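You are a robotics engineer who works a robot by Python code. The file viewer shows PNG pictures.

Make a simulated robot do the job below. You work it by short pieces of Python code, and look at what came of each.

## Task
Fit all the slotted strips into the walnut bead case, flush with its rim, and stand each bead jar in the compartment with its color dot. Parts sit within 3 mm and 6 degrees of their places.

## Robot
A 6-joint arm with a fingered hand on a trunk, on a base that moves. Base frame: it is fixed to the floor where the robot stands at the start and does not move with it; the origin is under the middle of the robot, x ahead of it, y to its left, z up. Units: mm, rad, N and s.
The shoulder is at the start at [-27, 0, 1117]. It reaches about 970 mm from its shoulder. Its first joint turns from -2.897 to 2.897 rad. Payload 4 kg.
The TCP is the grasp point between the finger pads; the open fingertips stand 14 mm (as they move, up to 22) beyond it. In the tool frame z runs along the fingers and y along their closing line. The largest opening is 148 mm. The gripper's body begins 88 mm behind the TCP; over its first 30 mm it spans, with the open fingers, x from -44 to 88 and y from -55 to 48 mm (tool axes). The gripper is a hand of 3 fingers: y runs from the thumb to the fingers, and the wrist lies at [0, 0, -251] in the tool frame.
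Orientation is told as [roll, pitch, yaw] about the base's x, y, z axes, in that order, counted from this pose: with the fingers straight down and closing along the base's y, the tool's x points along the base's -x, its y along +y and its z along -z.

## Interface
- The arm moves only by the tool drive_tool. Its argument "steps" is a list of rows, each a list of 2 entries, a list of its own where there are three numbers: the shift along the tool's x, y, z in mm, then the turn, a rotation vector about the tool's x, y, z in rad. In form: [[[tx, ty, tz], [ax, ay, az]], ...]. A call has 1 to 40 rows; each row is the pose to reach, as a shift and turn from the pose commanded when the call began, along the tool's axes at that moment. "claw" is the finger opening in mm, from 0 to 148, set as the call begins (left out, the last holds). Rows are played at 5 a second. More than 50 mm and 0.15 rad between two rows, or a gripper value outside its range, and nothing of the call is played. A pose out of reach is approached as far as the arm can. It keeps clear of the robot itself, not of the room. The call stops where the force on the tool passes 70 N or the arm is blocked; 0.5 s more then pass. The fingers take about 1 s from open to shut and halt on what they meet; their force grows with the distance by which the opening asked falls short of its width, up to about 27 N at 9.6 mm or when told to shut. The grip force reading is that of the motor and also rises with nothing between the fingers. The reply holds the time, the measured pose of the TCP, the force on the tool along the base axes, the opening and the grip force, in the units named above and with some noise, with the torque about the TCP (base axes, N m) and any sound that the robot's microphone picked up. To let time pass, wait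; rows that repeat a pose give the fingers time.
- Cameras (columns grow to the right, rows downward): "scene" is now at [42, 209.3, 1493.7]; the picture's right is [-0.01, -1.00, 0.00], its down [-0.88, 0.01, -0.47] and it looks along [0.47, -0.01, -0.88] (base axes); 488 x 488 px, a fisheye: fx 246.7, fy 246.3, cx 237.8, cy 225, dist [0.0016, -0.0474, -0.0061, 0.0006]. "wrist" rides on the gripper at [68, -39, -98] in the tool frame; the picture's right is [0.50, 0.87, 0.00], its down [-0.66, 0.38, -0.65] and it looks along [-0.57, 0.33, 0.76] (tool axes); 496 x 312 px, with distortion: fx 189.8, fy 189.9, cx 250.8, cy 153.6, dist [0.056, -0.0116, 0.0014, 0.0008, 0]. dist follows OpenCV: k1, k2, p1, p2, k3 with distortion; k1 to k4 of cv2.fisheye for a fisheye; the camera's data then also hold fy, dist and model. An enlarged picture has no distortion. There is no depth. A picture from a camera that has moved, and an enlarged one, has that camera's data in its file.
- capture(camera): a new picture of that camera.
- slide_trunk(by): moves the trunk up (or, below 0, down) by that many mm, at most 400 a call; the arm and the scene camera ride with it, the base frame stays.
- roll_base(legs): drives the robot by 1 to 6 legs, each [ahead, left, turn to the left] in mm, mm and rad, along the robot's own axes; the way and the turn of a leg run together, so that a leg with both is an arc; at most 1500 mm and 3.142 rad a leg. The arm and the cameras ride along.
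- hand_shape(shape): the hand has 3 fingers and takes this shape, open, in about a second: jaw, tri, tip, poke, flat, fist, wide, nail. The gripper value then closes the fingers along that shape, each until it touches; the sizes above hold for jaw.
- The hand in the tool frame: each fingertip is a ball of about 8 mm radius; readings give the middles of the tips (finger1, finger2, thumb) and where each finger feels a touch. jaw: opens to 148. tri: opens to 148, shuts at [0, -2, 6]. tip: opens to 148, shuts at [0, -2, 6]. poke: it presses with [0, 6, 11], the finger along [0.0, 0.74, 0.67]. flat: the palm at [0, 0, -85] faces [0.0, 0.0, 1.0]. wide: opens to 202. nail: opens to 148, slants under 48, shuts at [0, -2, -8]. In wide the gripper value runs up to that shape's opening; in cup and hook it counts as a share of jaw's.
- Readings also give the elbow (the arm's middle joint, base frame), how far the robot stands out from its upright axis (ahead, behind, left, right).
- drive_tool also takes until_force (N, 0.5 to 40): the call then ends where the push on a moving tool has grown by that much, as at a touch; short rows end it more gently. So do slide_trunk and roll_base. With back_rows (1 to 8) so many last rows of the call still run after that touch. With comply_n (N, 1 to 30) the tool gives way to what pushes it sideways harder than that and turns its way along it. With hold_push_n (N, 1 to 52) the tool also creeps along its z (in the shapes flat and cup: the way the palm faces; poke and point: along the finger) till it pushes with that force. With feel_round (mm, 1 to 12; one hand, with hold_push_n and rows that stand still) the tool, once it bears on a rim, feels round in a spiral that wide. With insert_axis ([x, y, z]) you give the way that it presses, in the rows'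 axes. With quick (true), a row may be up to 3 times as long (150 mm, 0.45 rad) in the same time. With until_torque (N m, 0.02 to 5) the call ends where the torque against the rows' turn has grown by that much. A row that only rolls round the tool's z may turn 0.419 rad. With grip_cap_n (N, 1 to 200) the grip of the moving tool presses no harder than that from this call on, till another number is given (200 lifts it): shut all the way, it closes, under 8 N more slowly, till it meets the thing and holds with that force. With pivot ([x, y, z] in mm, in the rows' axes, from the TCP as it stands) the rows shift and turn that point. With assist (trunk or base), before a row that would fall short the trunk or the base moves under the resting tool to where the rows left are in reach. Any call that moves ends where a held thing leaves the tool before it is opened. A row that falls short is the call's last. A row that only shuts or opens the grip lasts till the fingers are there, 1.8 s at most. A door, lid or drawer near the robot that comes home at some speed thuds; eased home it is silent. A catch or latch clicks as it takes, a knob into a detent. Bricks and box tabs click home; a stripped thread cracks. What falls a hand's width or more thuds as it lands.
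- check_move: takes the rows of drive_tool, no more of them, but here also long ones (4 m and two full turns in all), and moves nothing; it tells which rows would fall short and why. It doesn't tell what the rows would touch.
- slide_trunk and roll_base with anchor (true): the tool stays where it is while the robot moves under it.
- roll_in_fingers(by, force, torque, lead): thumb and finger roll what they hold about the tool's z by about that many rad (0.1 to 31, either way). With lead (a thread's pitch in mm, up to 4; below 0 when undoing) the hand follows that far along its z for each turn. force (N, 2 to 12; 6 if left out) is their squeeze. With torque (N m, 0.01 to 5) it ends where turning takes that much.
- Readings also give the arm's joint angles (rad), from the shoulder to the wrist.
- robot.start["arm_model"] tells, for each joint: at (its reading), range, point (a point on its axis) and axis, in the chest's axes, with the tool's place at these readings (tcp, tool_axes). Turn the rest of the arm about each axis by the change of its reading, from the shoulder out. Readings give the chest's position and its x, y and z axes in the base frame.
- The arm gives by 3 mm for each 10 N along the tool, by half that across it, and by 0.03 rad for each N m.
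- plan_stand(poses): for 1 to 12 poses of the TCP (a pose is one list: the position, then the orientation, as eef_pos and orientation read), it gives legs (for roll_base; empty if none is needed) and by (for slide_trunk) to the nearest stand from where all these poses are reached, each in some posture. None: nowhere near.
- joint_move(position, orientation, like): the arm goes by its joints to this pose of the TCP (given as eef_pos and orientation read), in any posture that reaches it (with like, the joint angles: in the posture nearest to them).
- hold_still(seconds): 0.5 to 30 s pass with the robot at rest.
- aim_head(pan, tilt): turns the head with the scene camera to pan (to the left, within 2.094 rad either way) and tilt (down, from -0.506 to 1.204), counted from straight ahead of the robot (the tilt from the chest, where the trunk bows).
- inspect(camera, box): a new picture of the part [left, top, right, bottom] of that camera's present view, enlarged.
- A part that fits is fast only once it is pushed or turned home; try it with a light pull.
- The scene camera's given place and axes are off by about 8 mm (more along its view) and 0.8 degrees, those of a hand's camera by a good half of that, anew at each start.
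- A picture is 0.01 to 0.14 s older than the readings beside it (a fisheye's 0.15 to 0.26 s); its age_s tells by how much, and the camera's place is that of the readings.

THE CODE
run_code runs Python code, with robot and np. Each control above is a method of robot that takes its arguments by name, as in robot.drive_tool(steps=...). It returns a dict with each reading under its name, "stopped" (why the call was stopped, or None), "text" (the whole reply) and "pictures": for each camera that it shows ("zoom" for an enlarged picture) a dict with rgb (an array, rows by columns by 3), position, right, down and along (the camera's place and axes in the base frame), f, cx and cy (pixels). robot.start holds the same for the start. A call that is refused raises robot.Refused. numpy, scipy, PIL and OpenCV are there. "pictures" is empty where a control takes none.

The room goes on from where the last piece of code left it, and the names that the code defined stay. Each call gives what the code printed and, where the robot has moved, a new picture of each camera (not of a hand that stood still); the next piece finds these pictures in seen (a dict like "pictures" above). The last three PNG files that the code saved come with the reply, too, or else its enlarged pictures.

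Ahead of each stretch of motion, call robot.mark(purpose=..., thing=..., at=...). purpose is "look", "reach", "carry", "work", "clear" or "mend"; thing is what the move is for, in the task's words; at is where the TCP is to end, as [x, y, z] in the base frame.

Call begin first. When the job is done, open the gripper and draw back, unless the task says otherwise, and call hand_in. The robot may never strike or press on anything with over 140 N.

Request:
begin()

```text
The code runs in /workdir/runs/start0.
t: 0.0
eef_pos: [379.2, -152.6, 1079.2]
orientation: [0.001, 0.0, 0.0]
force: [-0.9, 0.2, -0.6]
wrist_torque: [0.01, -0.01, 0.03]
grip_width: 148.1
gripper_force: 0.1
shape: jaw
fingertips: [[71.1, 41.0, 6.5], [-70.7, 40.5, 6.1], [-0.1, -81.9, 6.1]]
joint angles: [0.389, 0.086, 0.0, 1.892, 0.061, 1.035, -1.988]
elbow: [90.3, -26.1, 1474.7]
trunk travel left (down, up): [-268.0, 49.0]
robot x, y, heading: [0.7, -3.1, -0.005]
stands out: [462.0, 283.0, 335.0, 260.0]
chest position: [-57.0, 0.6, 1120.9]
chest axes: [[0.9902, 0.0, -0.1398], [0.0, 1.0, 0.0], [0.1398, 0.0, 0.9902]]
head pan, tilt: [-0.01, 1.084]
at 0 s; pictures: scene, wrist
```

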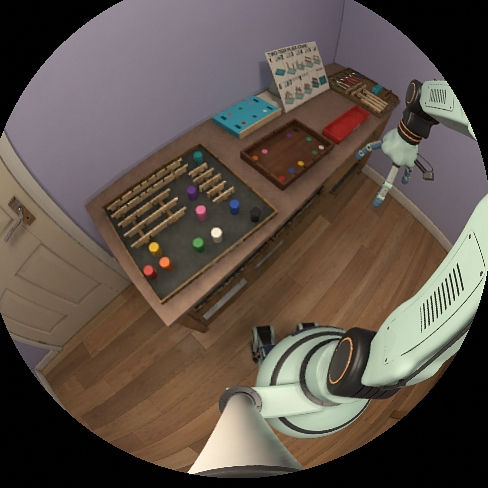

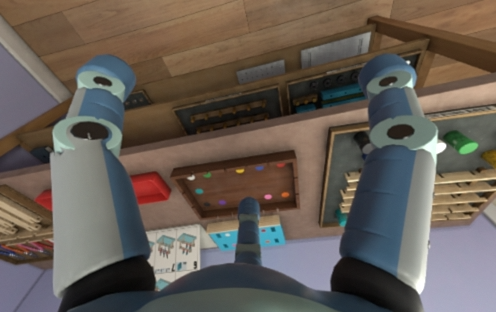

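```python
import os, json
from PIL import Image
print(robot.start.keys())
for k,v in robot.start.items():
    if k!='pictures': print(k, v)
for c,p in robot.start['pictures'].items():
    print(c,{k:v for k,v in p.items() if k!='rgb'})
def save(p,name):
    Image.fromarray(np.asarray(p['rgb']).astype(np.uint8)).save(name)
r1=robot.inspect(camera='scene',box=[90,130,290,320]); save(r1['pictures']['zoom'],'z1.png')
r2=robot.inspect(camera='scene',box=[230,100,345,200]); save(r2['pictures']['zoom'],'z2.png')
r3=robot.inspect(camera='scene',box=[205,30,345,145]); save(r3['pictures']['zoom'],'z3.png')
for r in (r1,r2,r3):
    p=r['pictures']['zoom'];print(p['rgb'].shape,{k:v for k,v in p.items() if k!='rgb'})
print(r1['text'])
```

```text
dict_keys(['stopped', 'text', 't', 'eef_pos', 'orientation', 'force', 'wrist_torque', 'grip_width', 'gripper_force', 'shape', 'fingertips', 'joint angles', 'elbow', 'trunk travel left (down, up)', 'robot x, y, heading', 'stands out', 'chest position', 'chest axes', 'head pan, tilt', 'pictures', 'arm_model'])
stopped None
text t: 0.0
eef_pos: [379.2, -152.6, 1079.2]
orientation: [0.001, 0.0, 0.0]
force: [-0.9, 0.2, -0.6]
wrist_torque: [0.01, -0.01, 0.03]
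grip_width: 148.1
gripper_force: 0.1
shape: jaw
fingertips: [[71.1, 41.0, 6.5], [-70.7, 40.5, 6.1], [-0.1, -81.9, 6.1]]
joint angles: [0.389, 0.086, 0.0, 1.892, 0.061, 1.035, -1.988]
elbow: [90.3, -26.1, 1474.7]
trunk travel left (down, up): [-268.0, 49.0]
robot x, y, heading: [0.7, -3.1, -0.005]
stands out: [462.0, 283.0, 335.0, 260.0]
chest position: [-57.0, 0.6, 1120.9]
chest axes: [[0.9902, 0.0, -0.1398], [0.0, 1.0, 0.0], [0.1398, 0.0, 0.9902]]
head pan, tilt: [-0.01, 1.084]
t 0.0
eef_pos [379.2, -152.6, 1079.2]
orientation [0.001, 0.0, 0.0]
force [-0.9, 0.2, -0.6]
wrist_torque [0.01, -0.01, 0.03]
grip_width 148.1
gripper_force 0.1
shape jaw
fingertips [[71.1, 41.0, 6.5], [-70.7, 40.5, 6.1], [-0.1, -81.9, 6.1]]
joint angles [0.389, 0.086, 0.0, 1.892, 0.061, 1.035, -1.988]
elbow [90.3, -26.1, 1474.7]
trunk travel left (down, up) [-268.0, 49.0]
robot x, y, heading [0.7, -3.1, -0.005]
stands out [462.0, 283.0, 335.0, 260.0]
chest position [-57.0, 0.6, 1120.9]
chest axes [[0.9902, 0.0, -0.1398], [0.0, 1.0, 0.0], [0.1398, 0.0, 0.9902]]
head pan, tilt [-0.01, 1.084]
arm_model {'at': [0.38886, 0.08604, 0.0, 1.89124, 0.06178, 1.03498, -1.98776], 'range': [[-2.86234, 2.86234], [-1.46608, 2.05949], [0.0, 0.0], [0.03491, 2.56563], [-2.86234, 2.86234], [-2.00713, 2.00713], [-3.00197, 3.00197]], 'point': [[30.0, 0.0, -167.5], [30.0, 0.0, 0.0], [38.9, -3.7, 111.9], [94.8, -26.6, 369.7], [202.7, -70.8, 360.9], [402.5, -152.6, 268.0], [412.3, -152.6, 198.7]], 'axis': [[0.0, 0.0, -1.0], [0.3791, 0.9254, 0.0], [0.0, 0.0, 0.0], [0.3791, 0.9254, 0.0], [0.85, -0.3482, -0.3953], [0.4009, 0.9144, 0.0566], [0.1402, -0.0001, -0.9901]], 'slides': [False, False, False, False, False, False, False], 'tcp': [437.6, -152.6, 19.8], 'tool_axes': [[-0.9901, -0.0001, -0.1402], [-0.0001, 1.0, -0.0001],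 [0.1402, -0.0001, -0.9901]]}
scene {'position': array([  42. ,  209.3, 1493.7]), 'right': array([-0.0112, -0.9999,  0.    ]), 'down': array([-0.8836,  0.0099, -0.4681]), 'along': array([ 0.4681, -0.0052, -0.8837]), 'f': 246.7, 'cx': 237.8, 'cy': 225.0, 'fy': 246.3, 'dist': array([ 0.0016, -0.0474, -0.0061,  0.0006]), 'model': 'fisheye', 'age_s': 0.24}
wrist {'position': array([ 311.1, -191.7, 1178.4]), 'right': array([-5.007e-01,  8.656e-01,  4.000e-04]), 'down': array([0.6548, 0.3785, 0.6542]), 'along': array([ 0.5662,  0.3279, -0.7563]), 'f': 189.8, 'cx': 250.8, 'cy': 153.6, 'fy': 189.9, 'dist': array([ 0.056 , -0.0116,  0.0014,  0.0008,  0.    ]), 'model': 'radial', 'age_s': 0.026}
(488, 488, 3) {'position': array([  42. ,  209.3, 1493.7]), 'right': array([-0.0112, -0.9999,  0.    ]), 'down': array([-0.8836,  0.0099, -0.4681]), 'along': array([ 0.4681, -0.0052, -0.8837]), 'f': 504.5, 'cx': 373.4, 'cy': 243.8, 'age_s': 0.24}
(488, 488, 3) {'position': array([  42. ,  209.3, 1493.7]), 'right': array([-0.0112, -0.9999,  0.    ]), 'down': array([-0.8836,  0.0099, -0.4681]), 'along': array([ 0.4681, -0.0052, -0.8837]), 'f': 878.8, 'cx': 30.6, 'cy': 555.8, 'age_s': 0.24}
(488, 488, 3) {'position': array([  42. ,  209.3, 1493.7]), 'right': array([-0.0112, -0.9999,  0.    ]), 'down': array([-0.8836,  0.0099, -0.4681]), 'along': array([ 0.4681, -0.0052, -0.8837]), 'f': 566.3, 'cx': 107.5, 'cy': 679.9, 'age_s': 0.24}
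2.04 times; it has an f, cx and cy of its own
at 0 s; pictures: z1.png, z2.png, z3.png
```

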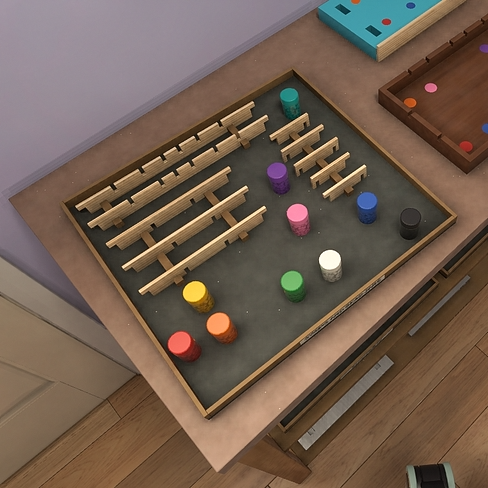

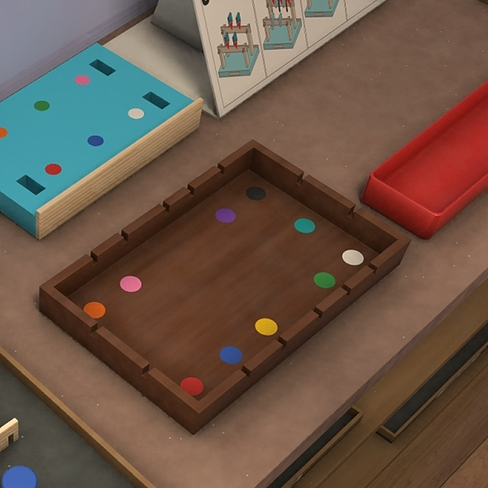

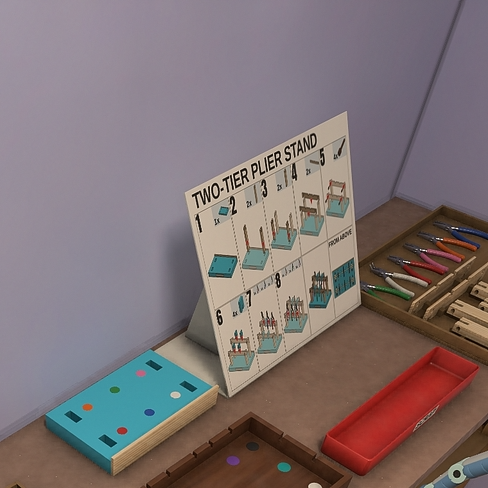

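```python
def zoom(box,name,cam='scene',scale=2):
    r=robot.inspect(camera=cam,box=box); p=r['pictures']['zoom']
    im=Image.fromarray(np.asarray(p['rgb']).astype(np.uint8))
    if scale!=1: im=im.resize((im.width*scale,im.height*scale),Image.LANCZOS)
    im.save(name)
    return p
za=zoom([100,150,200,250],'z1.png')
zb=zoom([170,140,250,220],'z2.png')
zc=zoom([236,110,336,200],'z3.png')
for p in (za,zb,zc): print(p['rgb'].shape,p['f'],p['cx'],p['cy'])
```

```text
(488, 488, 3) 976.0 639.3 362.2
(488, 488, 3) 1394.7 413.5 516.1
(488, 488, 3) 1040.6 8.0 578.0
at 0 s; pictures: z1.png, z2.png, z3.png
```

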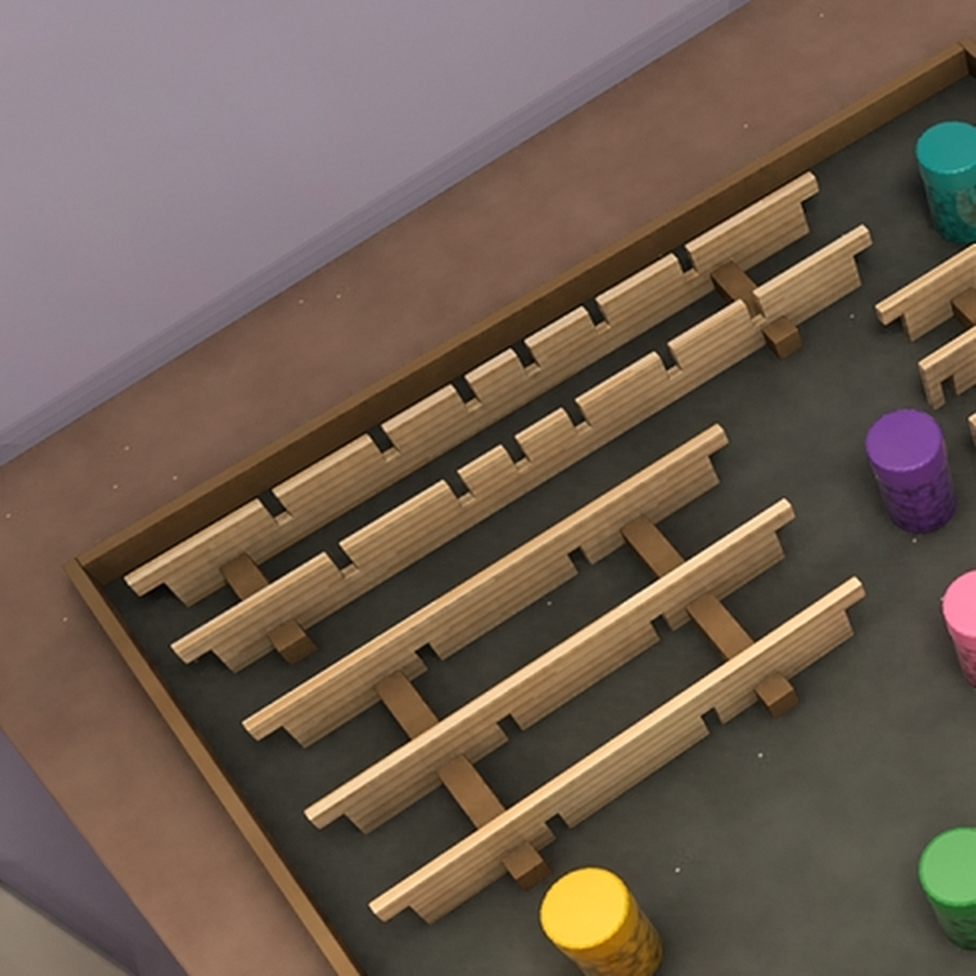

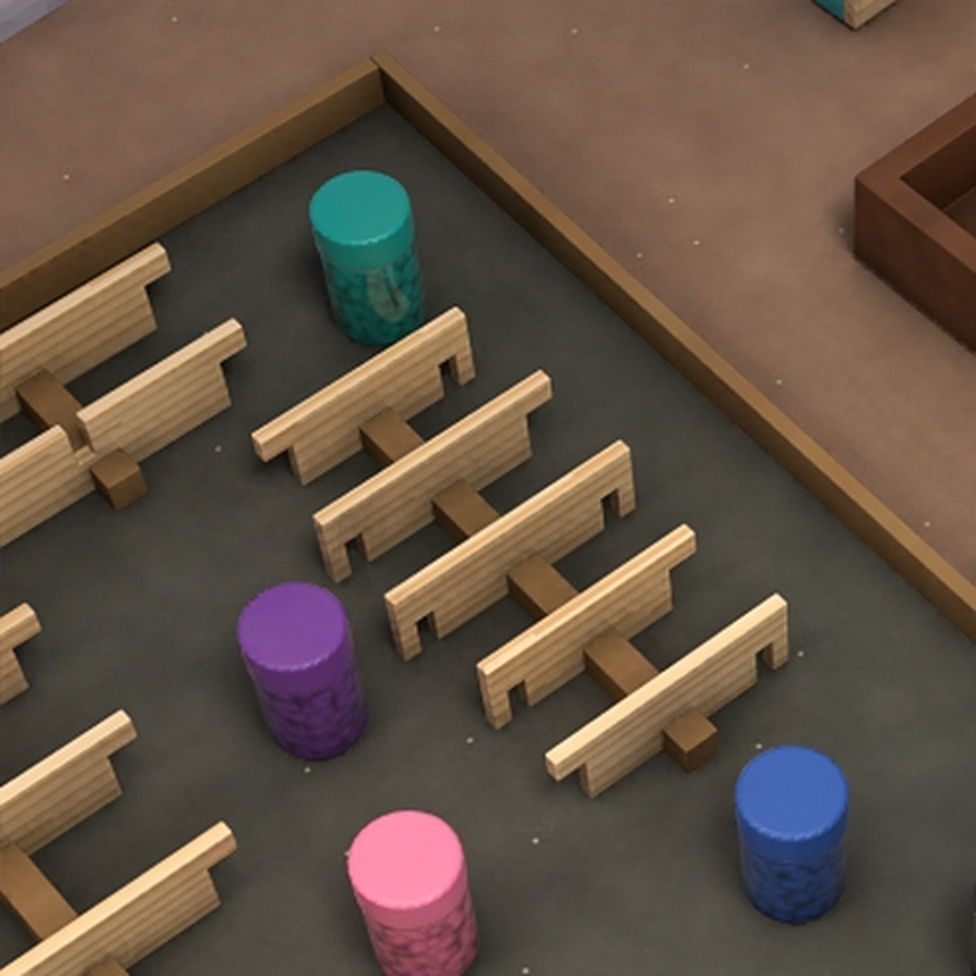

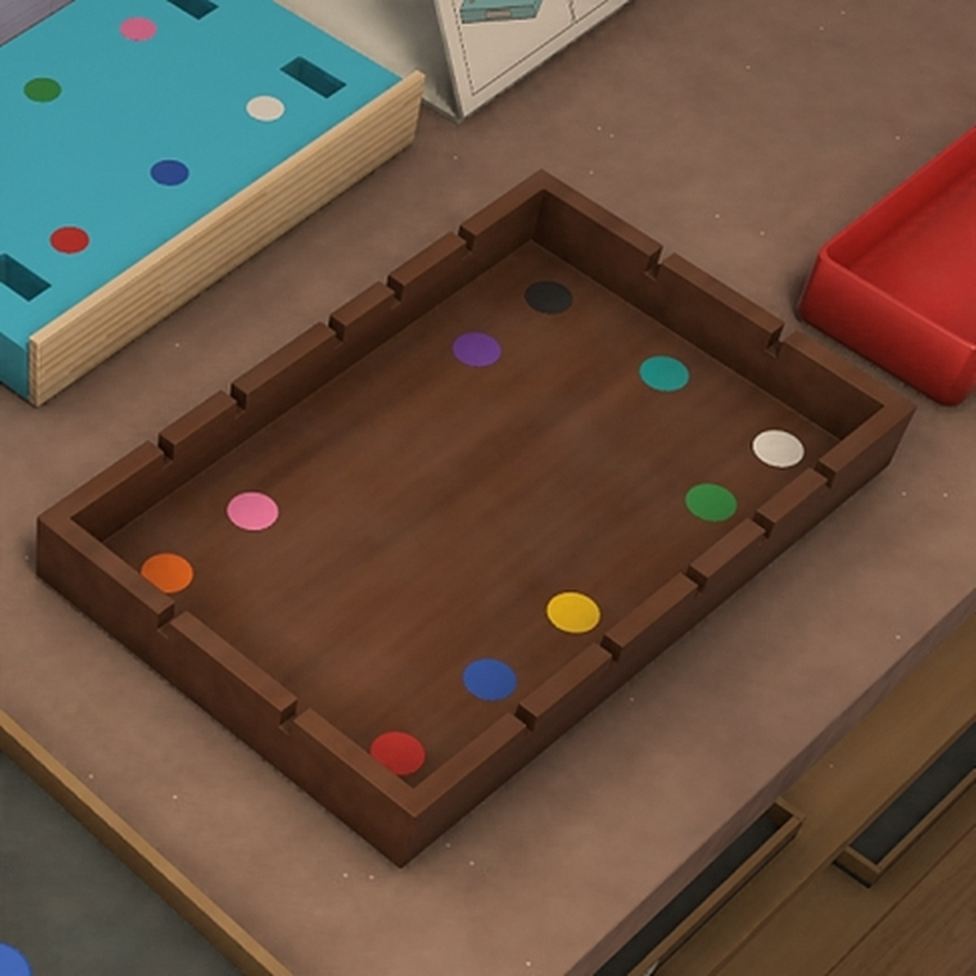

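```python
zw=zoom([160,130,320,240],'z1.png',cam='wrist')
zw2=zoom([310,100,496,240],'z2.png',cam='wrist')
for p in (zw,zw2): print(p['rgb'].shape,{k:v for k,v in p.items() if k!='rgb'})
zd=zoom([130,195,280,320],'z3.png')
print(zd['f'],zd['cx'],zd['cy'])
```

```text
(312, 496, 3) {'position': array([ 311.1, -191.7, 1178.4]), 'right': array([-5.007e-01,  8.656e-01,  4.000e-04]), 'down': array([0.6548, 0.3785, 0.6542]), 'along': array([ 0.5662,  0.3279, -0.7563]), 'f': 543.3, 'cx': 278.1, 'cy': 67.4, 'age_s': 0.026}
(312, 496, 3) {'position': array([ 311.1, -191.7, 1178.4]), 'right': array([-5.007e-01,  8.656e-01,  4.000e-04]), 'down': array([0.6548, 0.3785, 0.6542]), 'along': array([ 0.5662,  0.3279, -0.7563]), 'f': 428.7, 'cx': -59.6, 'cy': 119.9, 'age_s': 0.026}
717.6 357.0 133.3
at 0 s; pictures: z1.png, z2.png, z3.png
```

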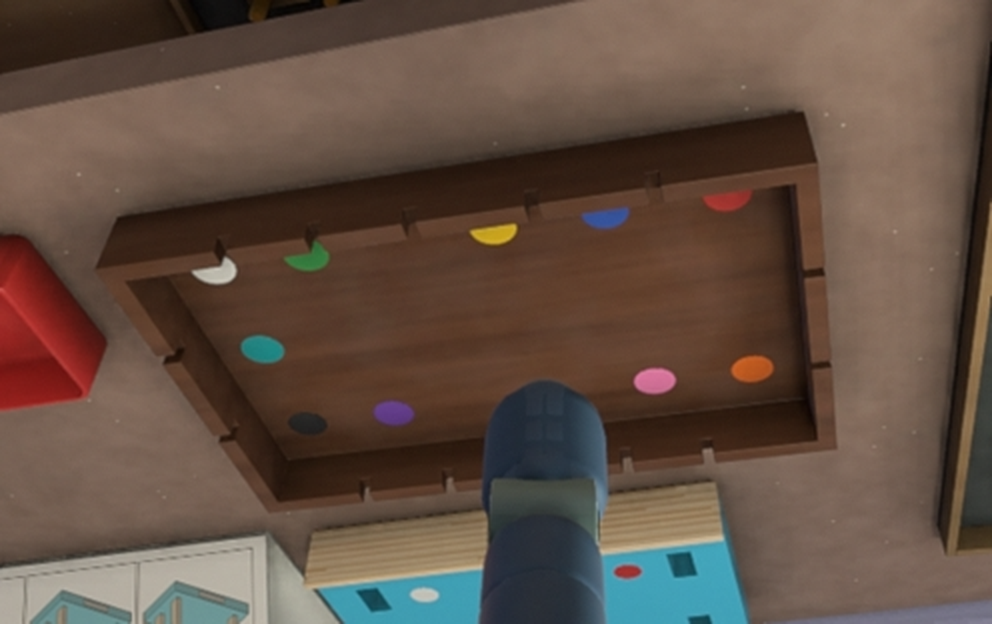

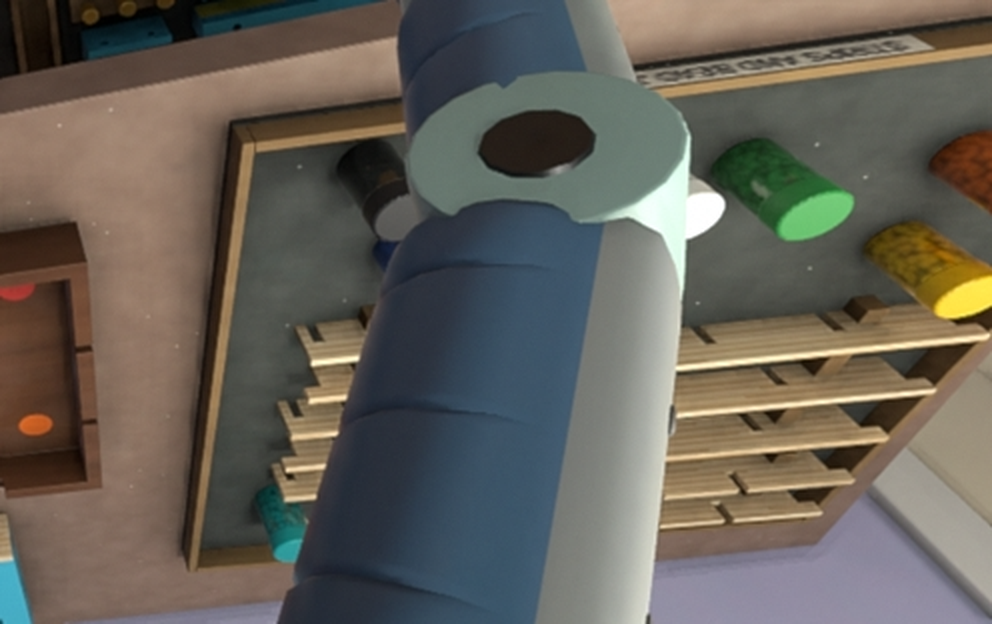

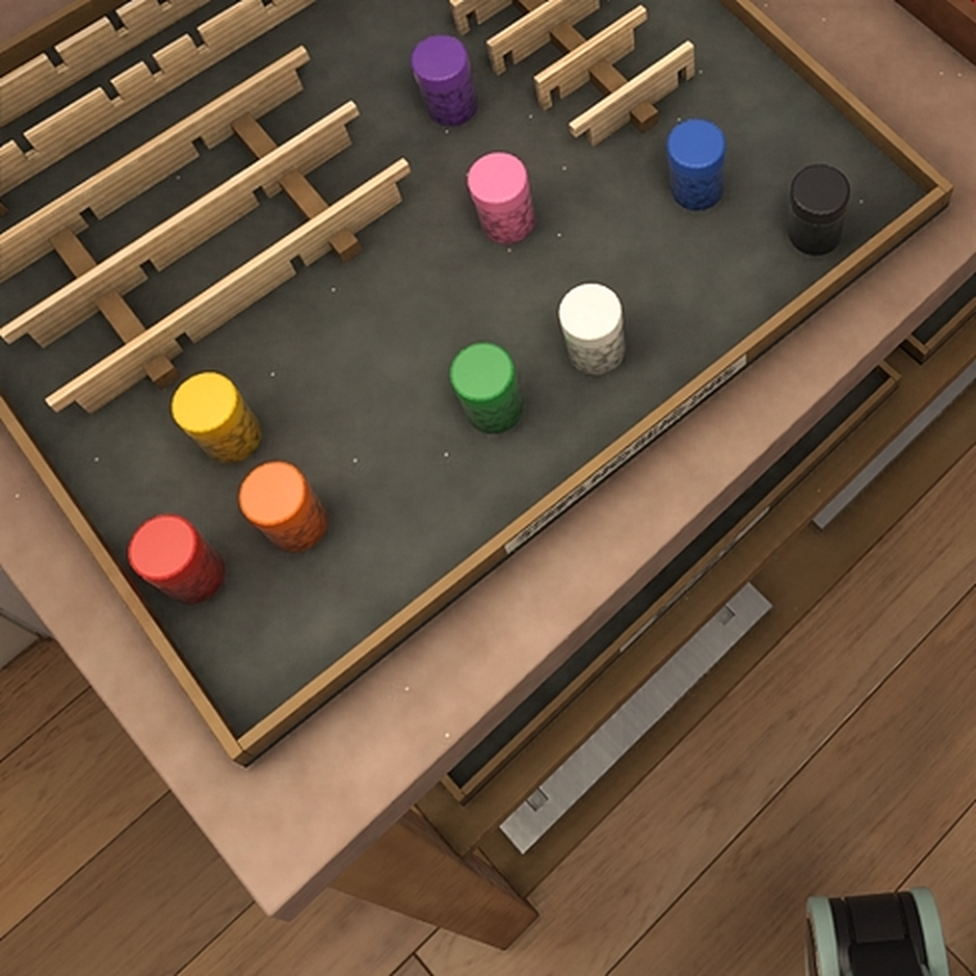

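```python
import cv2
np.set_printoptions(precision=1,suppress=True,linewidth=160)
def ray(p,U,V,s=2):
    u=(U+0.5)/s-0.5; v=(V+0.5)/s-0.5
    d=np.array(p['along'])+np.array(p['right'])*(u-p['cx'])/p['f']+np.array(p['down'])*(v-p['cy'])/p['f']
    return np.array(p['position'],float),d/np.linalg.norm(d)
def tri(rays):
    A=np.zeros((3,3));b=np.zeros(3)
    for o,d in rays:
        M=np.eye(3)-np.outer(d,d);A+=M;b+=M@o
    x=np.linalg.solve(A,b)
    return x,[np.linalg.norm(np.cross(x-o,d)) for o,d in rays]
def onz(p,U,V,z,s=2):
    o,d=ray(p,U,V,s);return o+d*(z-o[2])/d[2]
pairs={'teal':((664,373),(263,349)),'black':((548,297),(307,423)),'purple':((476,349),(393,413)),'pink':((252,511),(655,381)),'orange':((167,573),(752,369)),
'c_nl':((415,817),(817,160)),'c_nr':((915,409),(97,267)),'c_fr':((543,169),(270,511)),'c_fl':((38,518),(836,449)),'b_nl':((403,866),(803,112)),'b_nr':((889,462),(119,217))}
for k,(a,b) in pairs.items():
    x,e=tri([ray(zc,*a),ray(zw,*b)]);print(k,x,np.round(e,1))
```

```text
teal [797.8 -94.5 816.6] [4.9 4.9]
black [850.9 -48.5 815.3] [4.4 4.4]
purple [814.5 -10.3 817.1] [4.4 4.4]
pink [710.7  99.5 820.9] [4.4 4.4]
orange [674.6 138.1 821.8] [4.3 4.3]
c_nl [521.2  51.6 850.7] [5.4 5.4]
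c_nr [ 745.9 -188.8  841.5] [5.2 5.2]
c_fr [902.9 -46.1 844.2] [4.6 4.6]
c_fl [679.8 193.4 849.6] [3.8 3.8]
b_nl [521.  51. 820.] [5.1 5.1]
b_nr [ 744.5 -188.4  811.3] [6.1 6.1]
at 0 s; pictures: none, as the robot has not moved
```

```python
z0=r1['pictures']['zoom']
th=np.radians(43.0)
def T(x): return np.array([x[0]*np.cos(th)+x[1]*np.sin(th), -x[0]*np.sin(th)+x[1]*np.cos(th), x[2]])
ZT=812
print('table corner near-left',T(onz(zd,272,917,ZT)),'edge',T(onz(zd,975,275,ZT)), 'edge2',T(onz(zc,975,592,ZT)),T(onz(zc,510,975,ZT)))
print('table far-left',T(onz(z0,8,199,ZT,1)))
print('tray',T(onz(zd,243,762,ZT+18)),T(onz(zd,950,188,ZT+18)),T(onz(zb,378,54,ZT+18)),T(onz(za,66,566,ZT+18)))
for k,(a,b) in pairs.items():
    print(k,T(onz(zc,*a,ZT+(31 if k.startswith('c_') else 0 if k.startswith('b_') else 5))))
H=ZT+31
print('far notches',[T(onz(zc,*p,H))[:2] for p in [(160,442),(232,391),(331,321),(390,279),(462,228)]])
print('near notches',[T(onz(zc,*p,H))[:2] for p in [(523,712),(608,645),(695,575),(763,517),(826,468)]])
print('left notches',[T(onz(zc,*p,H))[:2] for p in [(169,612),(291,709)]])
print('right notches',[T(onz(zc,*p,H))[:2] for p in [(660,252),(781,332)]])
Hs=ZT+3+26
print('L1',[T(onz(za,*p,Hs))[:2] for p in [(127,578),(265,498),(375,433),(459,383),(518,346),(590,303),(680,251),(813,175)]])
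print('L2',[T(onz(za,*p,Hs))[:2] for p in [(174,649),(331,551),(450,478),(508,443),(568,406),(661,350),(749,296),(868,228)]])
print('C',[T(onz(za,*p,Hs))[:2] for p in [(245,725),(723,427),(308,814),(790,502),(373,909),(860,580)]])
print('S',[T(onz(zb,*p,Hs))[:2] for p in [(256,438),(462,312),(317,520),(547,374),(390,600),(626,444),(480,668),(692,529),(550,758),(784,598)]])
jars={'red':(163,548),'yellow':(207,402),'orange':(274,492),'green':(483,371),'white':(590,312),'pink':(498,178),'purple':(440,58),'blue':(696,143),'black':(820,188)}
for k,p in jars.items(): print(k,T(onz(zd,*p,ZT+55)))
print('teal',T(onz(zb,361,208,ZT+55)))
print('bases',T(onz(zd,596,348,ZT+3)),T(onz(zd,493,404,ZT+3)),T(onz(zd,697,183,ZT+3)))
```

```text
table corner near-left [336.5 234.1 812. ] edge [ 335.  -222.5  812. ] edge2 [ 348.6 -615.8  812. ] [ 360.2 -318.6  812. ]
table far-left [898.3 243.4 812. ]
tray [392.6 203.8 830. ] [ 375.2 -243.4  830. ] [ 795.6 -263.4  830. ] [816.9 184.9 830. ]
teal [ 522.4 -619.5  817. ]
black [ 591.7 -620.2  817. ]
purple [ 592.3 -569.   817. ]
pink [ 594.1 -419.9  817. ]
orange [ 594.5 -366.9  817. ]
c_nl [ 424.1 -327.8  843. ]
c_nr [ 419.5 -652.6  843. ]
c_fr [ 633.4 -658.   843. ]
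c_fl [ 637.6 -330.7  843. ]
b_nl [ 423.3 -327.5  812. ]
b_nr [ 419.8 -653.3  812. ]
far notches [array([ 633.1, -399.7]), array([ 633. , -444.7]), array([ 632.9, -508.9]), array([ 632.9, -548.8]), array([ 632.8, -598.7])]
near notches [array([ 428.7, -398.2]), array([ 427.3, -450. ]), array([ 426.2, -505.9]), array([ 426.5, -552.8]), array([ 425.2, -595.4])]
left notches [array([ 562.9, -333.4]), array([ 493.6, -332.3])]
right notches [array([ 559.3, -652.1]), array([ 489. , -649.5])]
L1 [array([784.4, 169.2]), array([780.8, 110.3]), array([778.3,  61. ]), array([776.5,  22. ]), array([776.1,  -6.7]), array([774.5, -41.9]), array([771.7, -86.6]), array([ 767. , -155.2])]
L2 [array([742.4, 171.9]), array([740.1, 104.4]), array([737.7,  50.9]), array([736.3,  24.2]), array([735.2,  -4.2]), array([732.7, -49.1]), array([730.8, -93.3]), array([ 725.8, -153.8])]
C [array([693.7, 169. ]), array([682.1, -44.3]), array([644.3, 171.2]), array([633.2, -41.7]), array([594.7, 173.9]), array([584.4, -39.3])]
S [array([ 686.8, -129.4]), array([ 682.1, -205.7]), array([ 650.2, -123.3]), array([ 645.5, -208.4]), array([ 613. , -120.3]), array([ 608.9, -207.8]), array([ 576.9, -123.7]), array([ 571.9, -200.6]), array([ 540., -118.]), array([ 535.1, -203.1])]
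red [481.1 172.2 867. ]
yellow [526.6 117.8 867. ]
orange [468.4 120.9 867. ]
green [449.3  13.7 867. ]
white [437.6 -43.8 867. ]
pink [527.3 -60.2 867. ]
purple [606.9 -85.7 867. ]
blue [ 473.  -147.9  867. ]
black [ 409.6 -175.   867. ]
teal [ 714.4 -197.1  867. ]
bases [441.7 -46.3 815. ] [454.4  12.4 815. ] [ 478.4 -153.   815. ]
at 0 s; pictures: none, as the robot has not moved
```

```python
def B(u,w,z): return [u*np.cos(th)-w*np.sin(th), u*np.sin(th)+w*np.cos(th), z]
def P(u,w,z,yr): 
    y=(th+np.radians(yr)+np.pi)%(2*np.pi)-np.pi
    return [float(v) for v in B(u,w,z)]+[0.,0.,float(y)]
poses=[P(776,7,830,-90),P(776,7,900,-90),P(714,-197,860,-90),P(481,172,860,-90),P(592,-620,860,-90),P(592,-620,930,-90),P(455,-620,860,-90),P(410,-175,860,-90),P(528,-598,835,0),P(561,-492,835,-90)]
for ps in (poses,poses[:4],poses[4:]):
    try:
        r=robot.plan_stand(poses=ps);print(r['text'] if isinstance(r,dict) else r)
    except Exception as e: print('err',e)
zbz=zoom([220,280,400,460],'z1.png')
zh=zoom([345,110,445,210],'z2.png')
zt=zoom([150,170,400,360],'z3.png')
```

```text
legs: None
by: None
legs: None
by: None
legs: [[300.0, -225.0, 0.0]]
by: 0.0
at 0 s; pictures: scene, wrist, z1.png, z2.png, z3.png
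```

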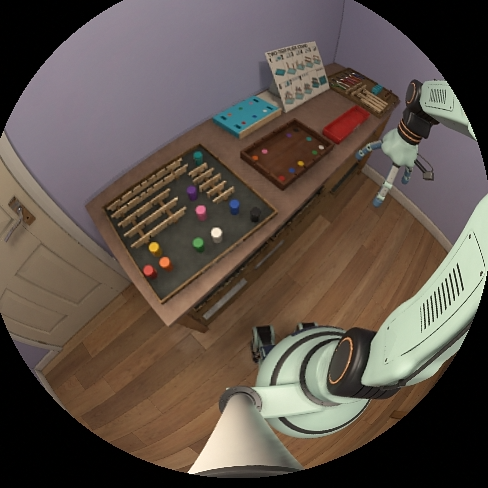

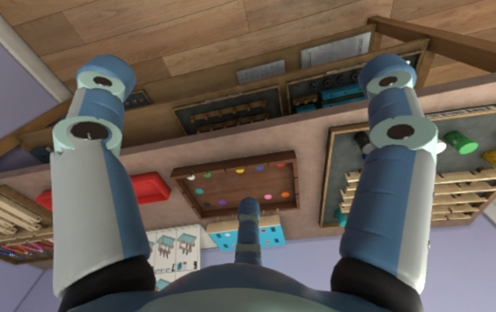

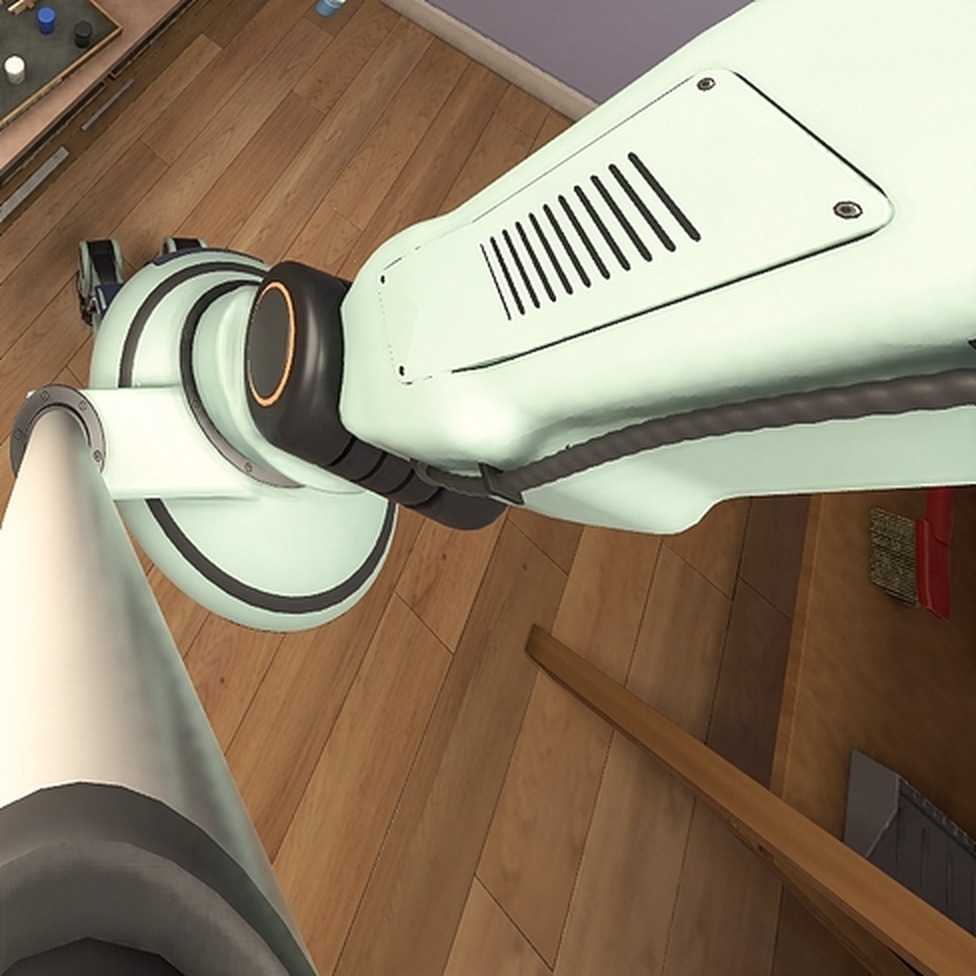

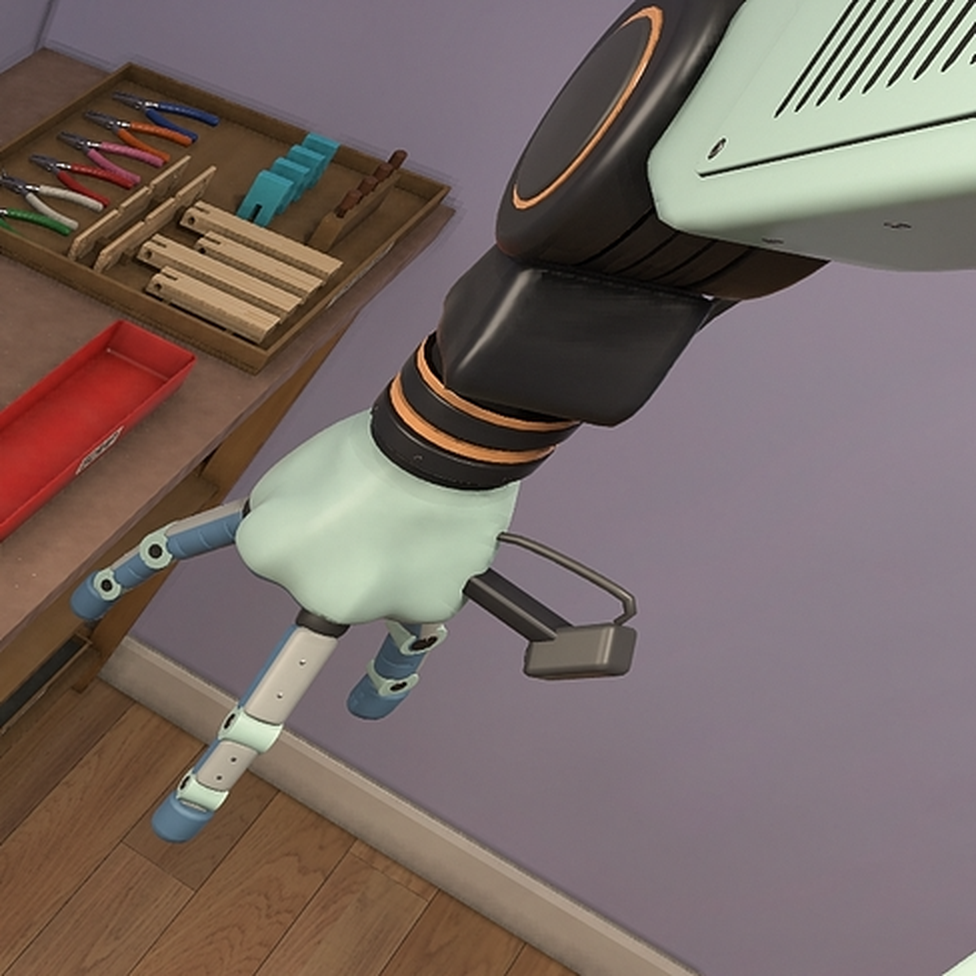

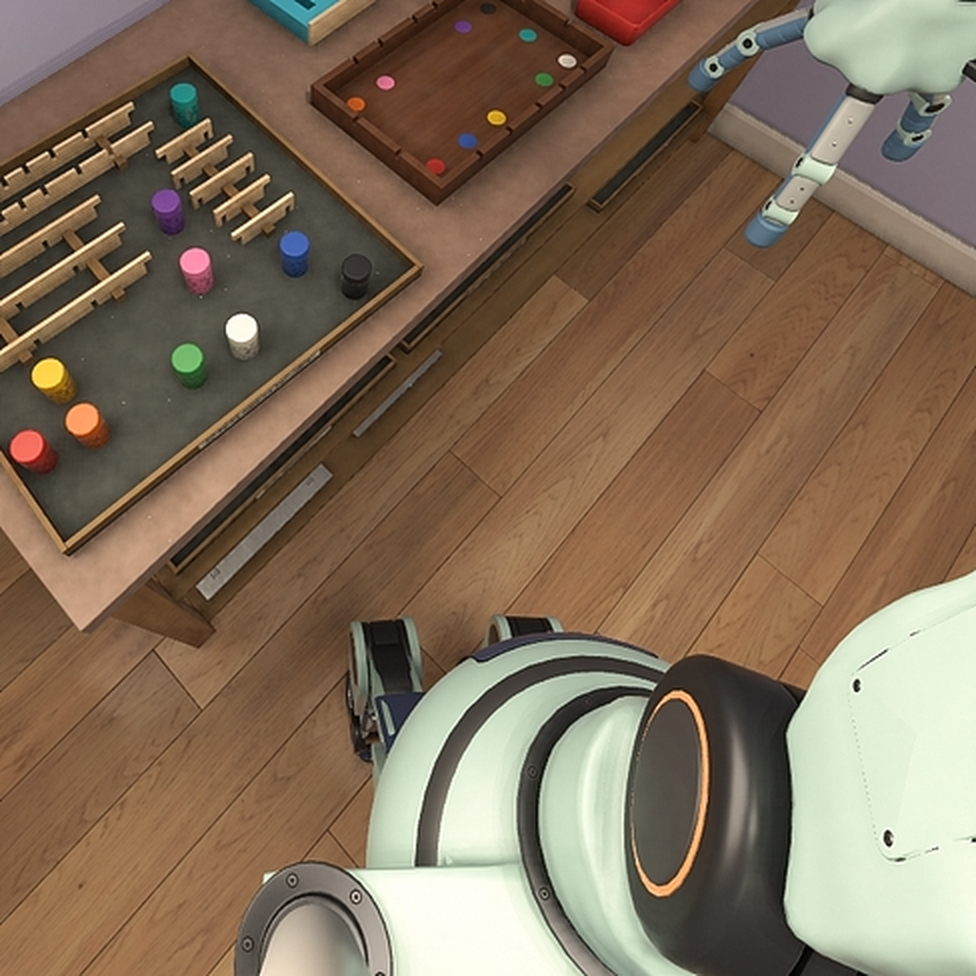

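```python
from scipy.spatial.transform import Rotation as Ro
R0=np.array([[-1,0,0],[0,1,0],[0,0,-1.]])
def Rof(o): return Ro.from_euler('xyz',o).as_matrix()@R0
cur=robot.start
def rowto(p,R,pc,Rc): return [list(map(float,Rc.T@(np.array(p)-pc))),list(map(float,Ro.from_matrix(Rc.T@R).as_rotvec()))]
pc=np.array(cur['eef_pos']);Rc=Rof(cur['orientation'])
for d in (250,300,560,600,630,660,690,720,760):
    r=robot.check_move(steps=[rowto([d,0,1000],Rof([0,0,-1.57]),pc,Rc),rowto([d,0,835],Rof([0,0,-1.57]),pc,Rc)])
    print(d,r['text'] if isinstance(r,dict) else r)
for z in (200,300,400,500,600): print('knee',z,onz(zt,385,620,z),onz(zt,525,616,z))
for z in (800,850,900,950): print('platform',z,onz(zt,550,632,z),onz(zbz,92,370,z),onz(zbz,285,631,z))
print('leg foot',T(onz(zt,197,647,0)),T(onz(zt,215,630,0)),T(onz(zt,700,115,0)))
```

```text
250 every row is in reach
fingertips at the last pose, as now bent (base frame): [[292.0, 71.0, 829.0], [292.0, -71.0, 829.0], [169.0, 0.0, 829.0]]
300 every row is in reach
fingertips at the last pose, as now bent (base frame): [[342.0, 71.0, 829.0], [342.0, -71.0, 829.0], [219.0, 0.0, 829.0]]
560 every row is in reach
fingertips at the last pose, as now bent (base frame): [[602.0, 71.0, 829.0], [602.0, -71.0, 830.0], [479.0, 0.0, 829.0]]
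600 every row is in reach
fingertips at the last pose, as now bent (base frame): [[642.0, 71.0, 829.0], [642.0, -71.0, 830.0], [519.0, 0.0, 829.0]]
630 every row is in reach
fingertips at the last pose, as now bent (base frame): [[672.0, 71.0, 829.0], [672.0, -71.0, 830.0], [549.0, 0.0, 830.0]]
660 every row is in reach
fingertips at the last pose, as now bent (base frame): [[702.0, 71.0, 829.0], [702.0, -71.0, 830.0], [579.0, 0.0, 830.0]]
690 would fall short: row 1 (row 1: the arm is stretched; short by 7.0 mm and 0.035 rad; another posture of the arm reaches the last pose; with assist the robot looks for a place from which the rows are in reach)
fingertips at the last pose, as now bent (base frame): [[732.0, 71.0, 829.0], [732.0, -71.0, 830.0], [609.0, 0.0, 830.0]]
720 would fall short: row 1, 2 (row 1: the arm is stretched; short by 42.0 mm and 0.175 rad; no clear posture reaches the last pose from here; it does with the base 100.0 mm ahead and 0.0 to the left; it does with the tool turned by [0.367, -0.367, 0.0] rad about the base axes; with assist the robot looks for a place from which the rows are in reach)
fingertips at the last pose, as now bent (base frame): [[762.0, 71.0, 830.0], [762.0, -71.0, 830.0], [639.0, 0.0, 830.0]]
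760 would fall short: row 1, 2 (row 1: the arm is stretched; short by 87.0 mm and 0.314 rad; no clear posture reaches the last pose from here; it does with the base 200.0 mm ahead and 0.0 to the left; it does with the tool turned by [0.0, -0.524, 0.0] rad about the base axes; with assist the robot looks for a place from which the rows are in reach)
fingertips at the last pose, as now bent (base frame): [[802.0, 71.0, 830.0], [802.0, -71.0, 830.0], [679.0, 0.0, 830.0]]
knee 200 [138.2  74.3 200. ] [ 141.7 -157.9  200. ]
knee 300 [130.8  84.7 300. ] [ 134.  -129.6  300. ]
knee 400 [123.3  95.2 400. ] [ 126.3 -101.2  400. ]
knee 500 [115.9 105.6 500. ] [118.6 -72.8 500. ]
knee 600 [108.4 116.  600. ] [110.9 -44.4 600. ]
platform 800 [ 82.3  -7.6 800. ] [-62.5 158.  800. ] [-290.6  -35.   800. ]
platform 850 [ 79.4   8.  850. ] [-54.9 161.7 850. ] [-266.6  -17.4  850. ]
platform 900 [ 76.5  23.7 900. ] [-47.4 165.4 900. ] [-242.6    0.2  900. ]
platform 950 [ 73.6  39.3 950. ] [-39.9 169.1 950. ] [-218.7   17.8  950. ]
leg foot [359.9 224.    0. ] [358.9 180.6   0. ] [  425.9 -1611.8     0. ]
at 0 s; pictures: scene, wrist
```

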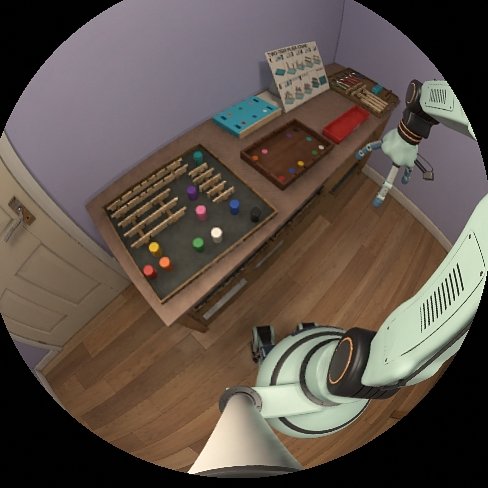

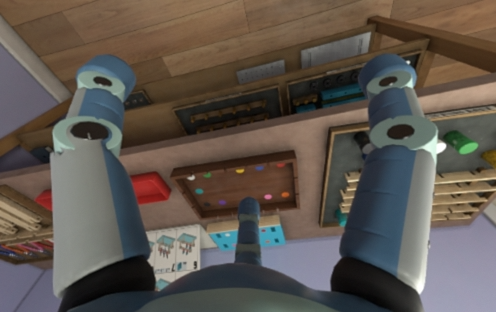

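```python
x0,y0,h0=cur['robot x, y, heading']
goal=np.array(B(150,-200,0)[:2]); hg=np.radians(42.5)
dth=hg-h0
d=Ro.from_euler('z',-h0).as_matrix()[:2,:2]@(goal-[x0,y0])
V=np.array([[np.sin(dth),-(1-np.cos(dth))],[1-np.cos(dth),np.sin(dth)]])/dth
leg=np.linalg.solve(V,d);print(leg,dth)
tcp=goal+Ro.from_euler('z',hg).as_matrix()[:2,:2]@np.array([379,-150])
robot.mark(purpose='reach',thing='slotted strips and walnut bead case',at=[float(tcp[0]),float(tcp[1]),1079.])
cur=robot.roll_base(legs=[[float(leg[0]),float(leg[1]),float(dth)]])
print(cur['text'])
```

```text
[ 219.3 -129.5] 0.7467649320975901
t: 6.3
eef_pos: [583.9, 25.8, 1079.1]
orientation: [0.001, 0.001, 0.558]
force: [0.3, 0.1, -0.8]
wrist_torque: [0.04, 0.0, 0.02]
grip_width: 148.1
gripper_force: 0.1
shape: jaw
fingertips: [[71.1, 41.0, 6.5], [-70.7, 40.5, 6.1], [-0.1, -81.9, 6.1]]
joint angles: [0.389, 0.086, 0.0, 1.892, 0.061, 1.035, -1.988]
elbow: [271.8, -22.5, 1473.0]
trunk travel left (down, up): [-268.0, 49.0]
robot x, y, heading: [174.7, -43.6, 0.558]
stands out: [463.0, 283.0, 335.0, 260.0]
chest position: [132.0, -76.6, 1121.5]
chest axes: [[0.84, 0.5243, -0.1398], [-0.5295, 0.8483, 0.0], [0.1186, 0.074, 0.9902]]
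head pan, tilt: [-0.01, 1.084]
stops so far: 1
stopped in leg 1: the robot was blocked (the scanner: something stands in the base's way); the commanded pose is now the measured one
at 6 s; pictures: scene, wrist
```

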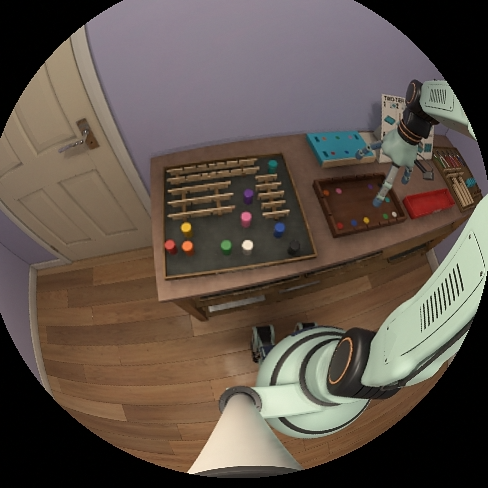

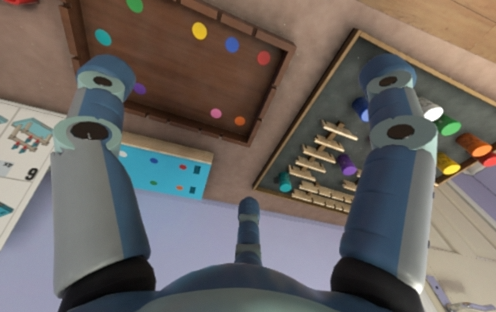

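```python
def ps(lst):
    r=robot.plan_stand(poses=lst);print(r['text'].replace('\n','; '))
ps(poses);ps(poses[:4]);ps(poses[4:]);ps(poses[:2]);ps([poses[0],poses[-1]]);ps(poses[2:])
pc=np.array(cur['eef_pos']);Rc=Rof(cur['orientation'])
for p in poses:
    r=robot.check_move(steps=[rowto(p[:3],Rof(p[3:]),pc,Rc)]);print(T(p[:3]),r['text'].split('\n')[0])
zt2=zoom([180,250,360,380],'z1.png')
zc2=zoom([305,160,410,250],'z2.png')
zw3=zoom([40,0,320,176],'z3.png',cam='wrist')
```

```text
legs: None; by: None
legs: None; by: None
legs: [[75.0, -450.0, 0.0]]; by: 0.0
legs: [[375.0, 750.0, 0.0]]; by: 0.0
legs: None; by: None
legs: [[0.0, -75.0, 0.0]]; by: 0.0
[776.   7. 830.] every row is in reach
[776.   7. 900.] every row is in reach
[ 714. -197.  860.] every row is in reach
[481. 172. 860.] every row is in reach
[ 592. -620.  860.] every row is in reach
[ 592. -620.  930.] every row is in reach
[ 455. -620.  860.] every row is in reach
[ 410. -175.  860.] every row is in reach
[ 528. -598.  835.] every row is in reach
[ 561. -492.  835.] every row is in reach
at 6 s; pictures: scene, wrist, z1.png, z2.png, z3.png
```

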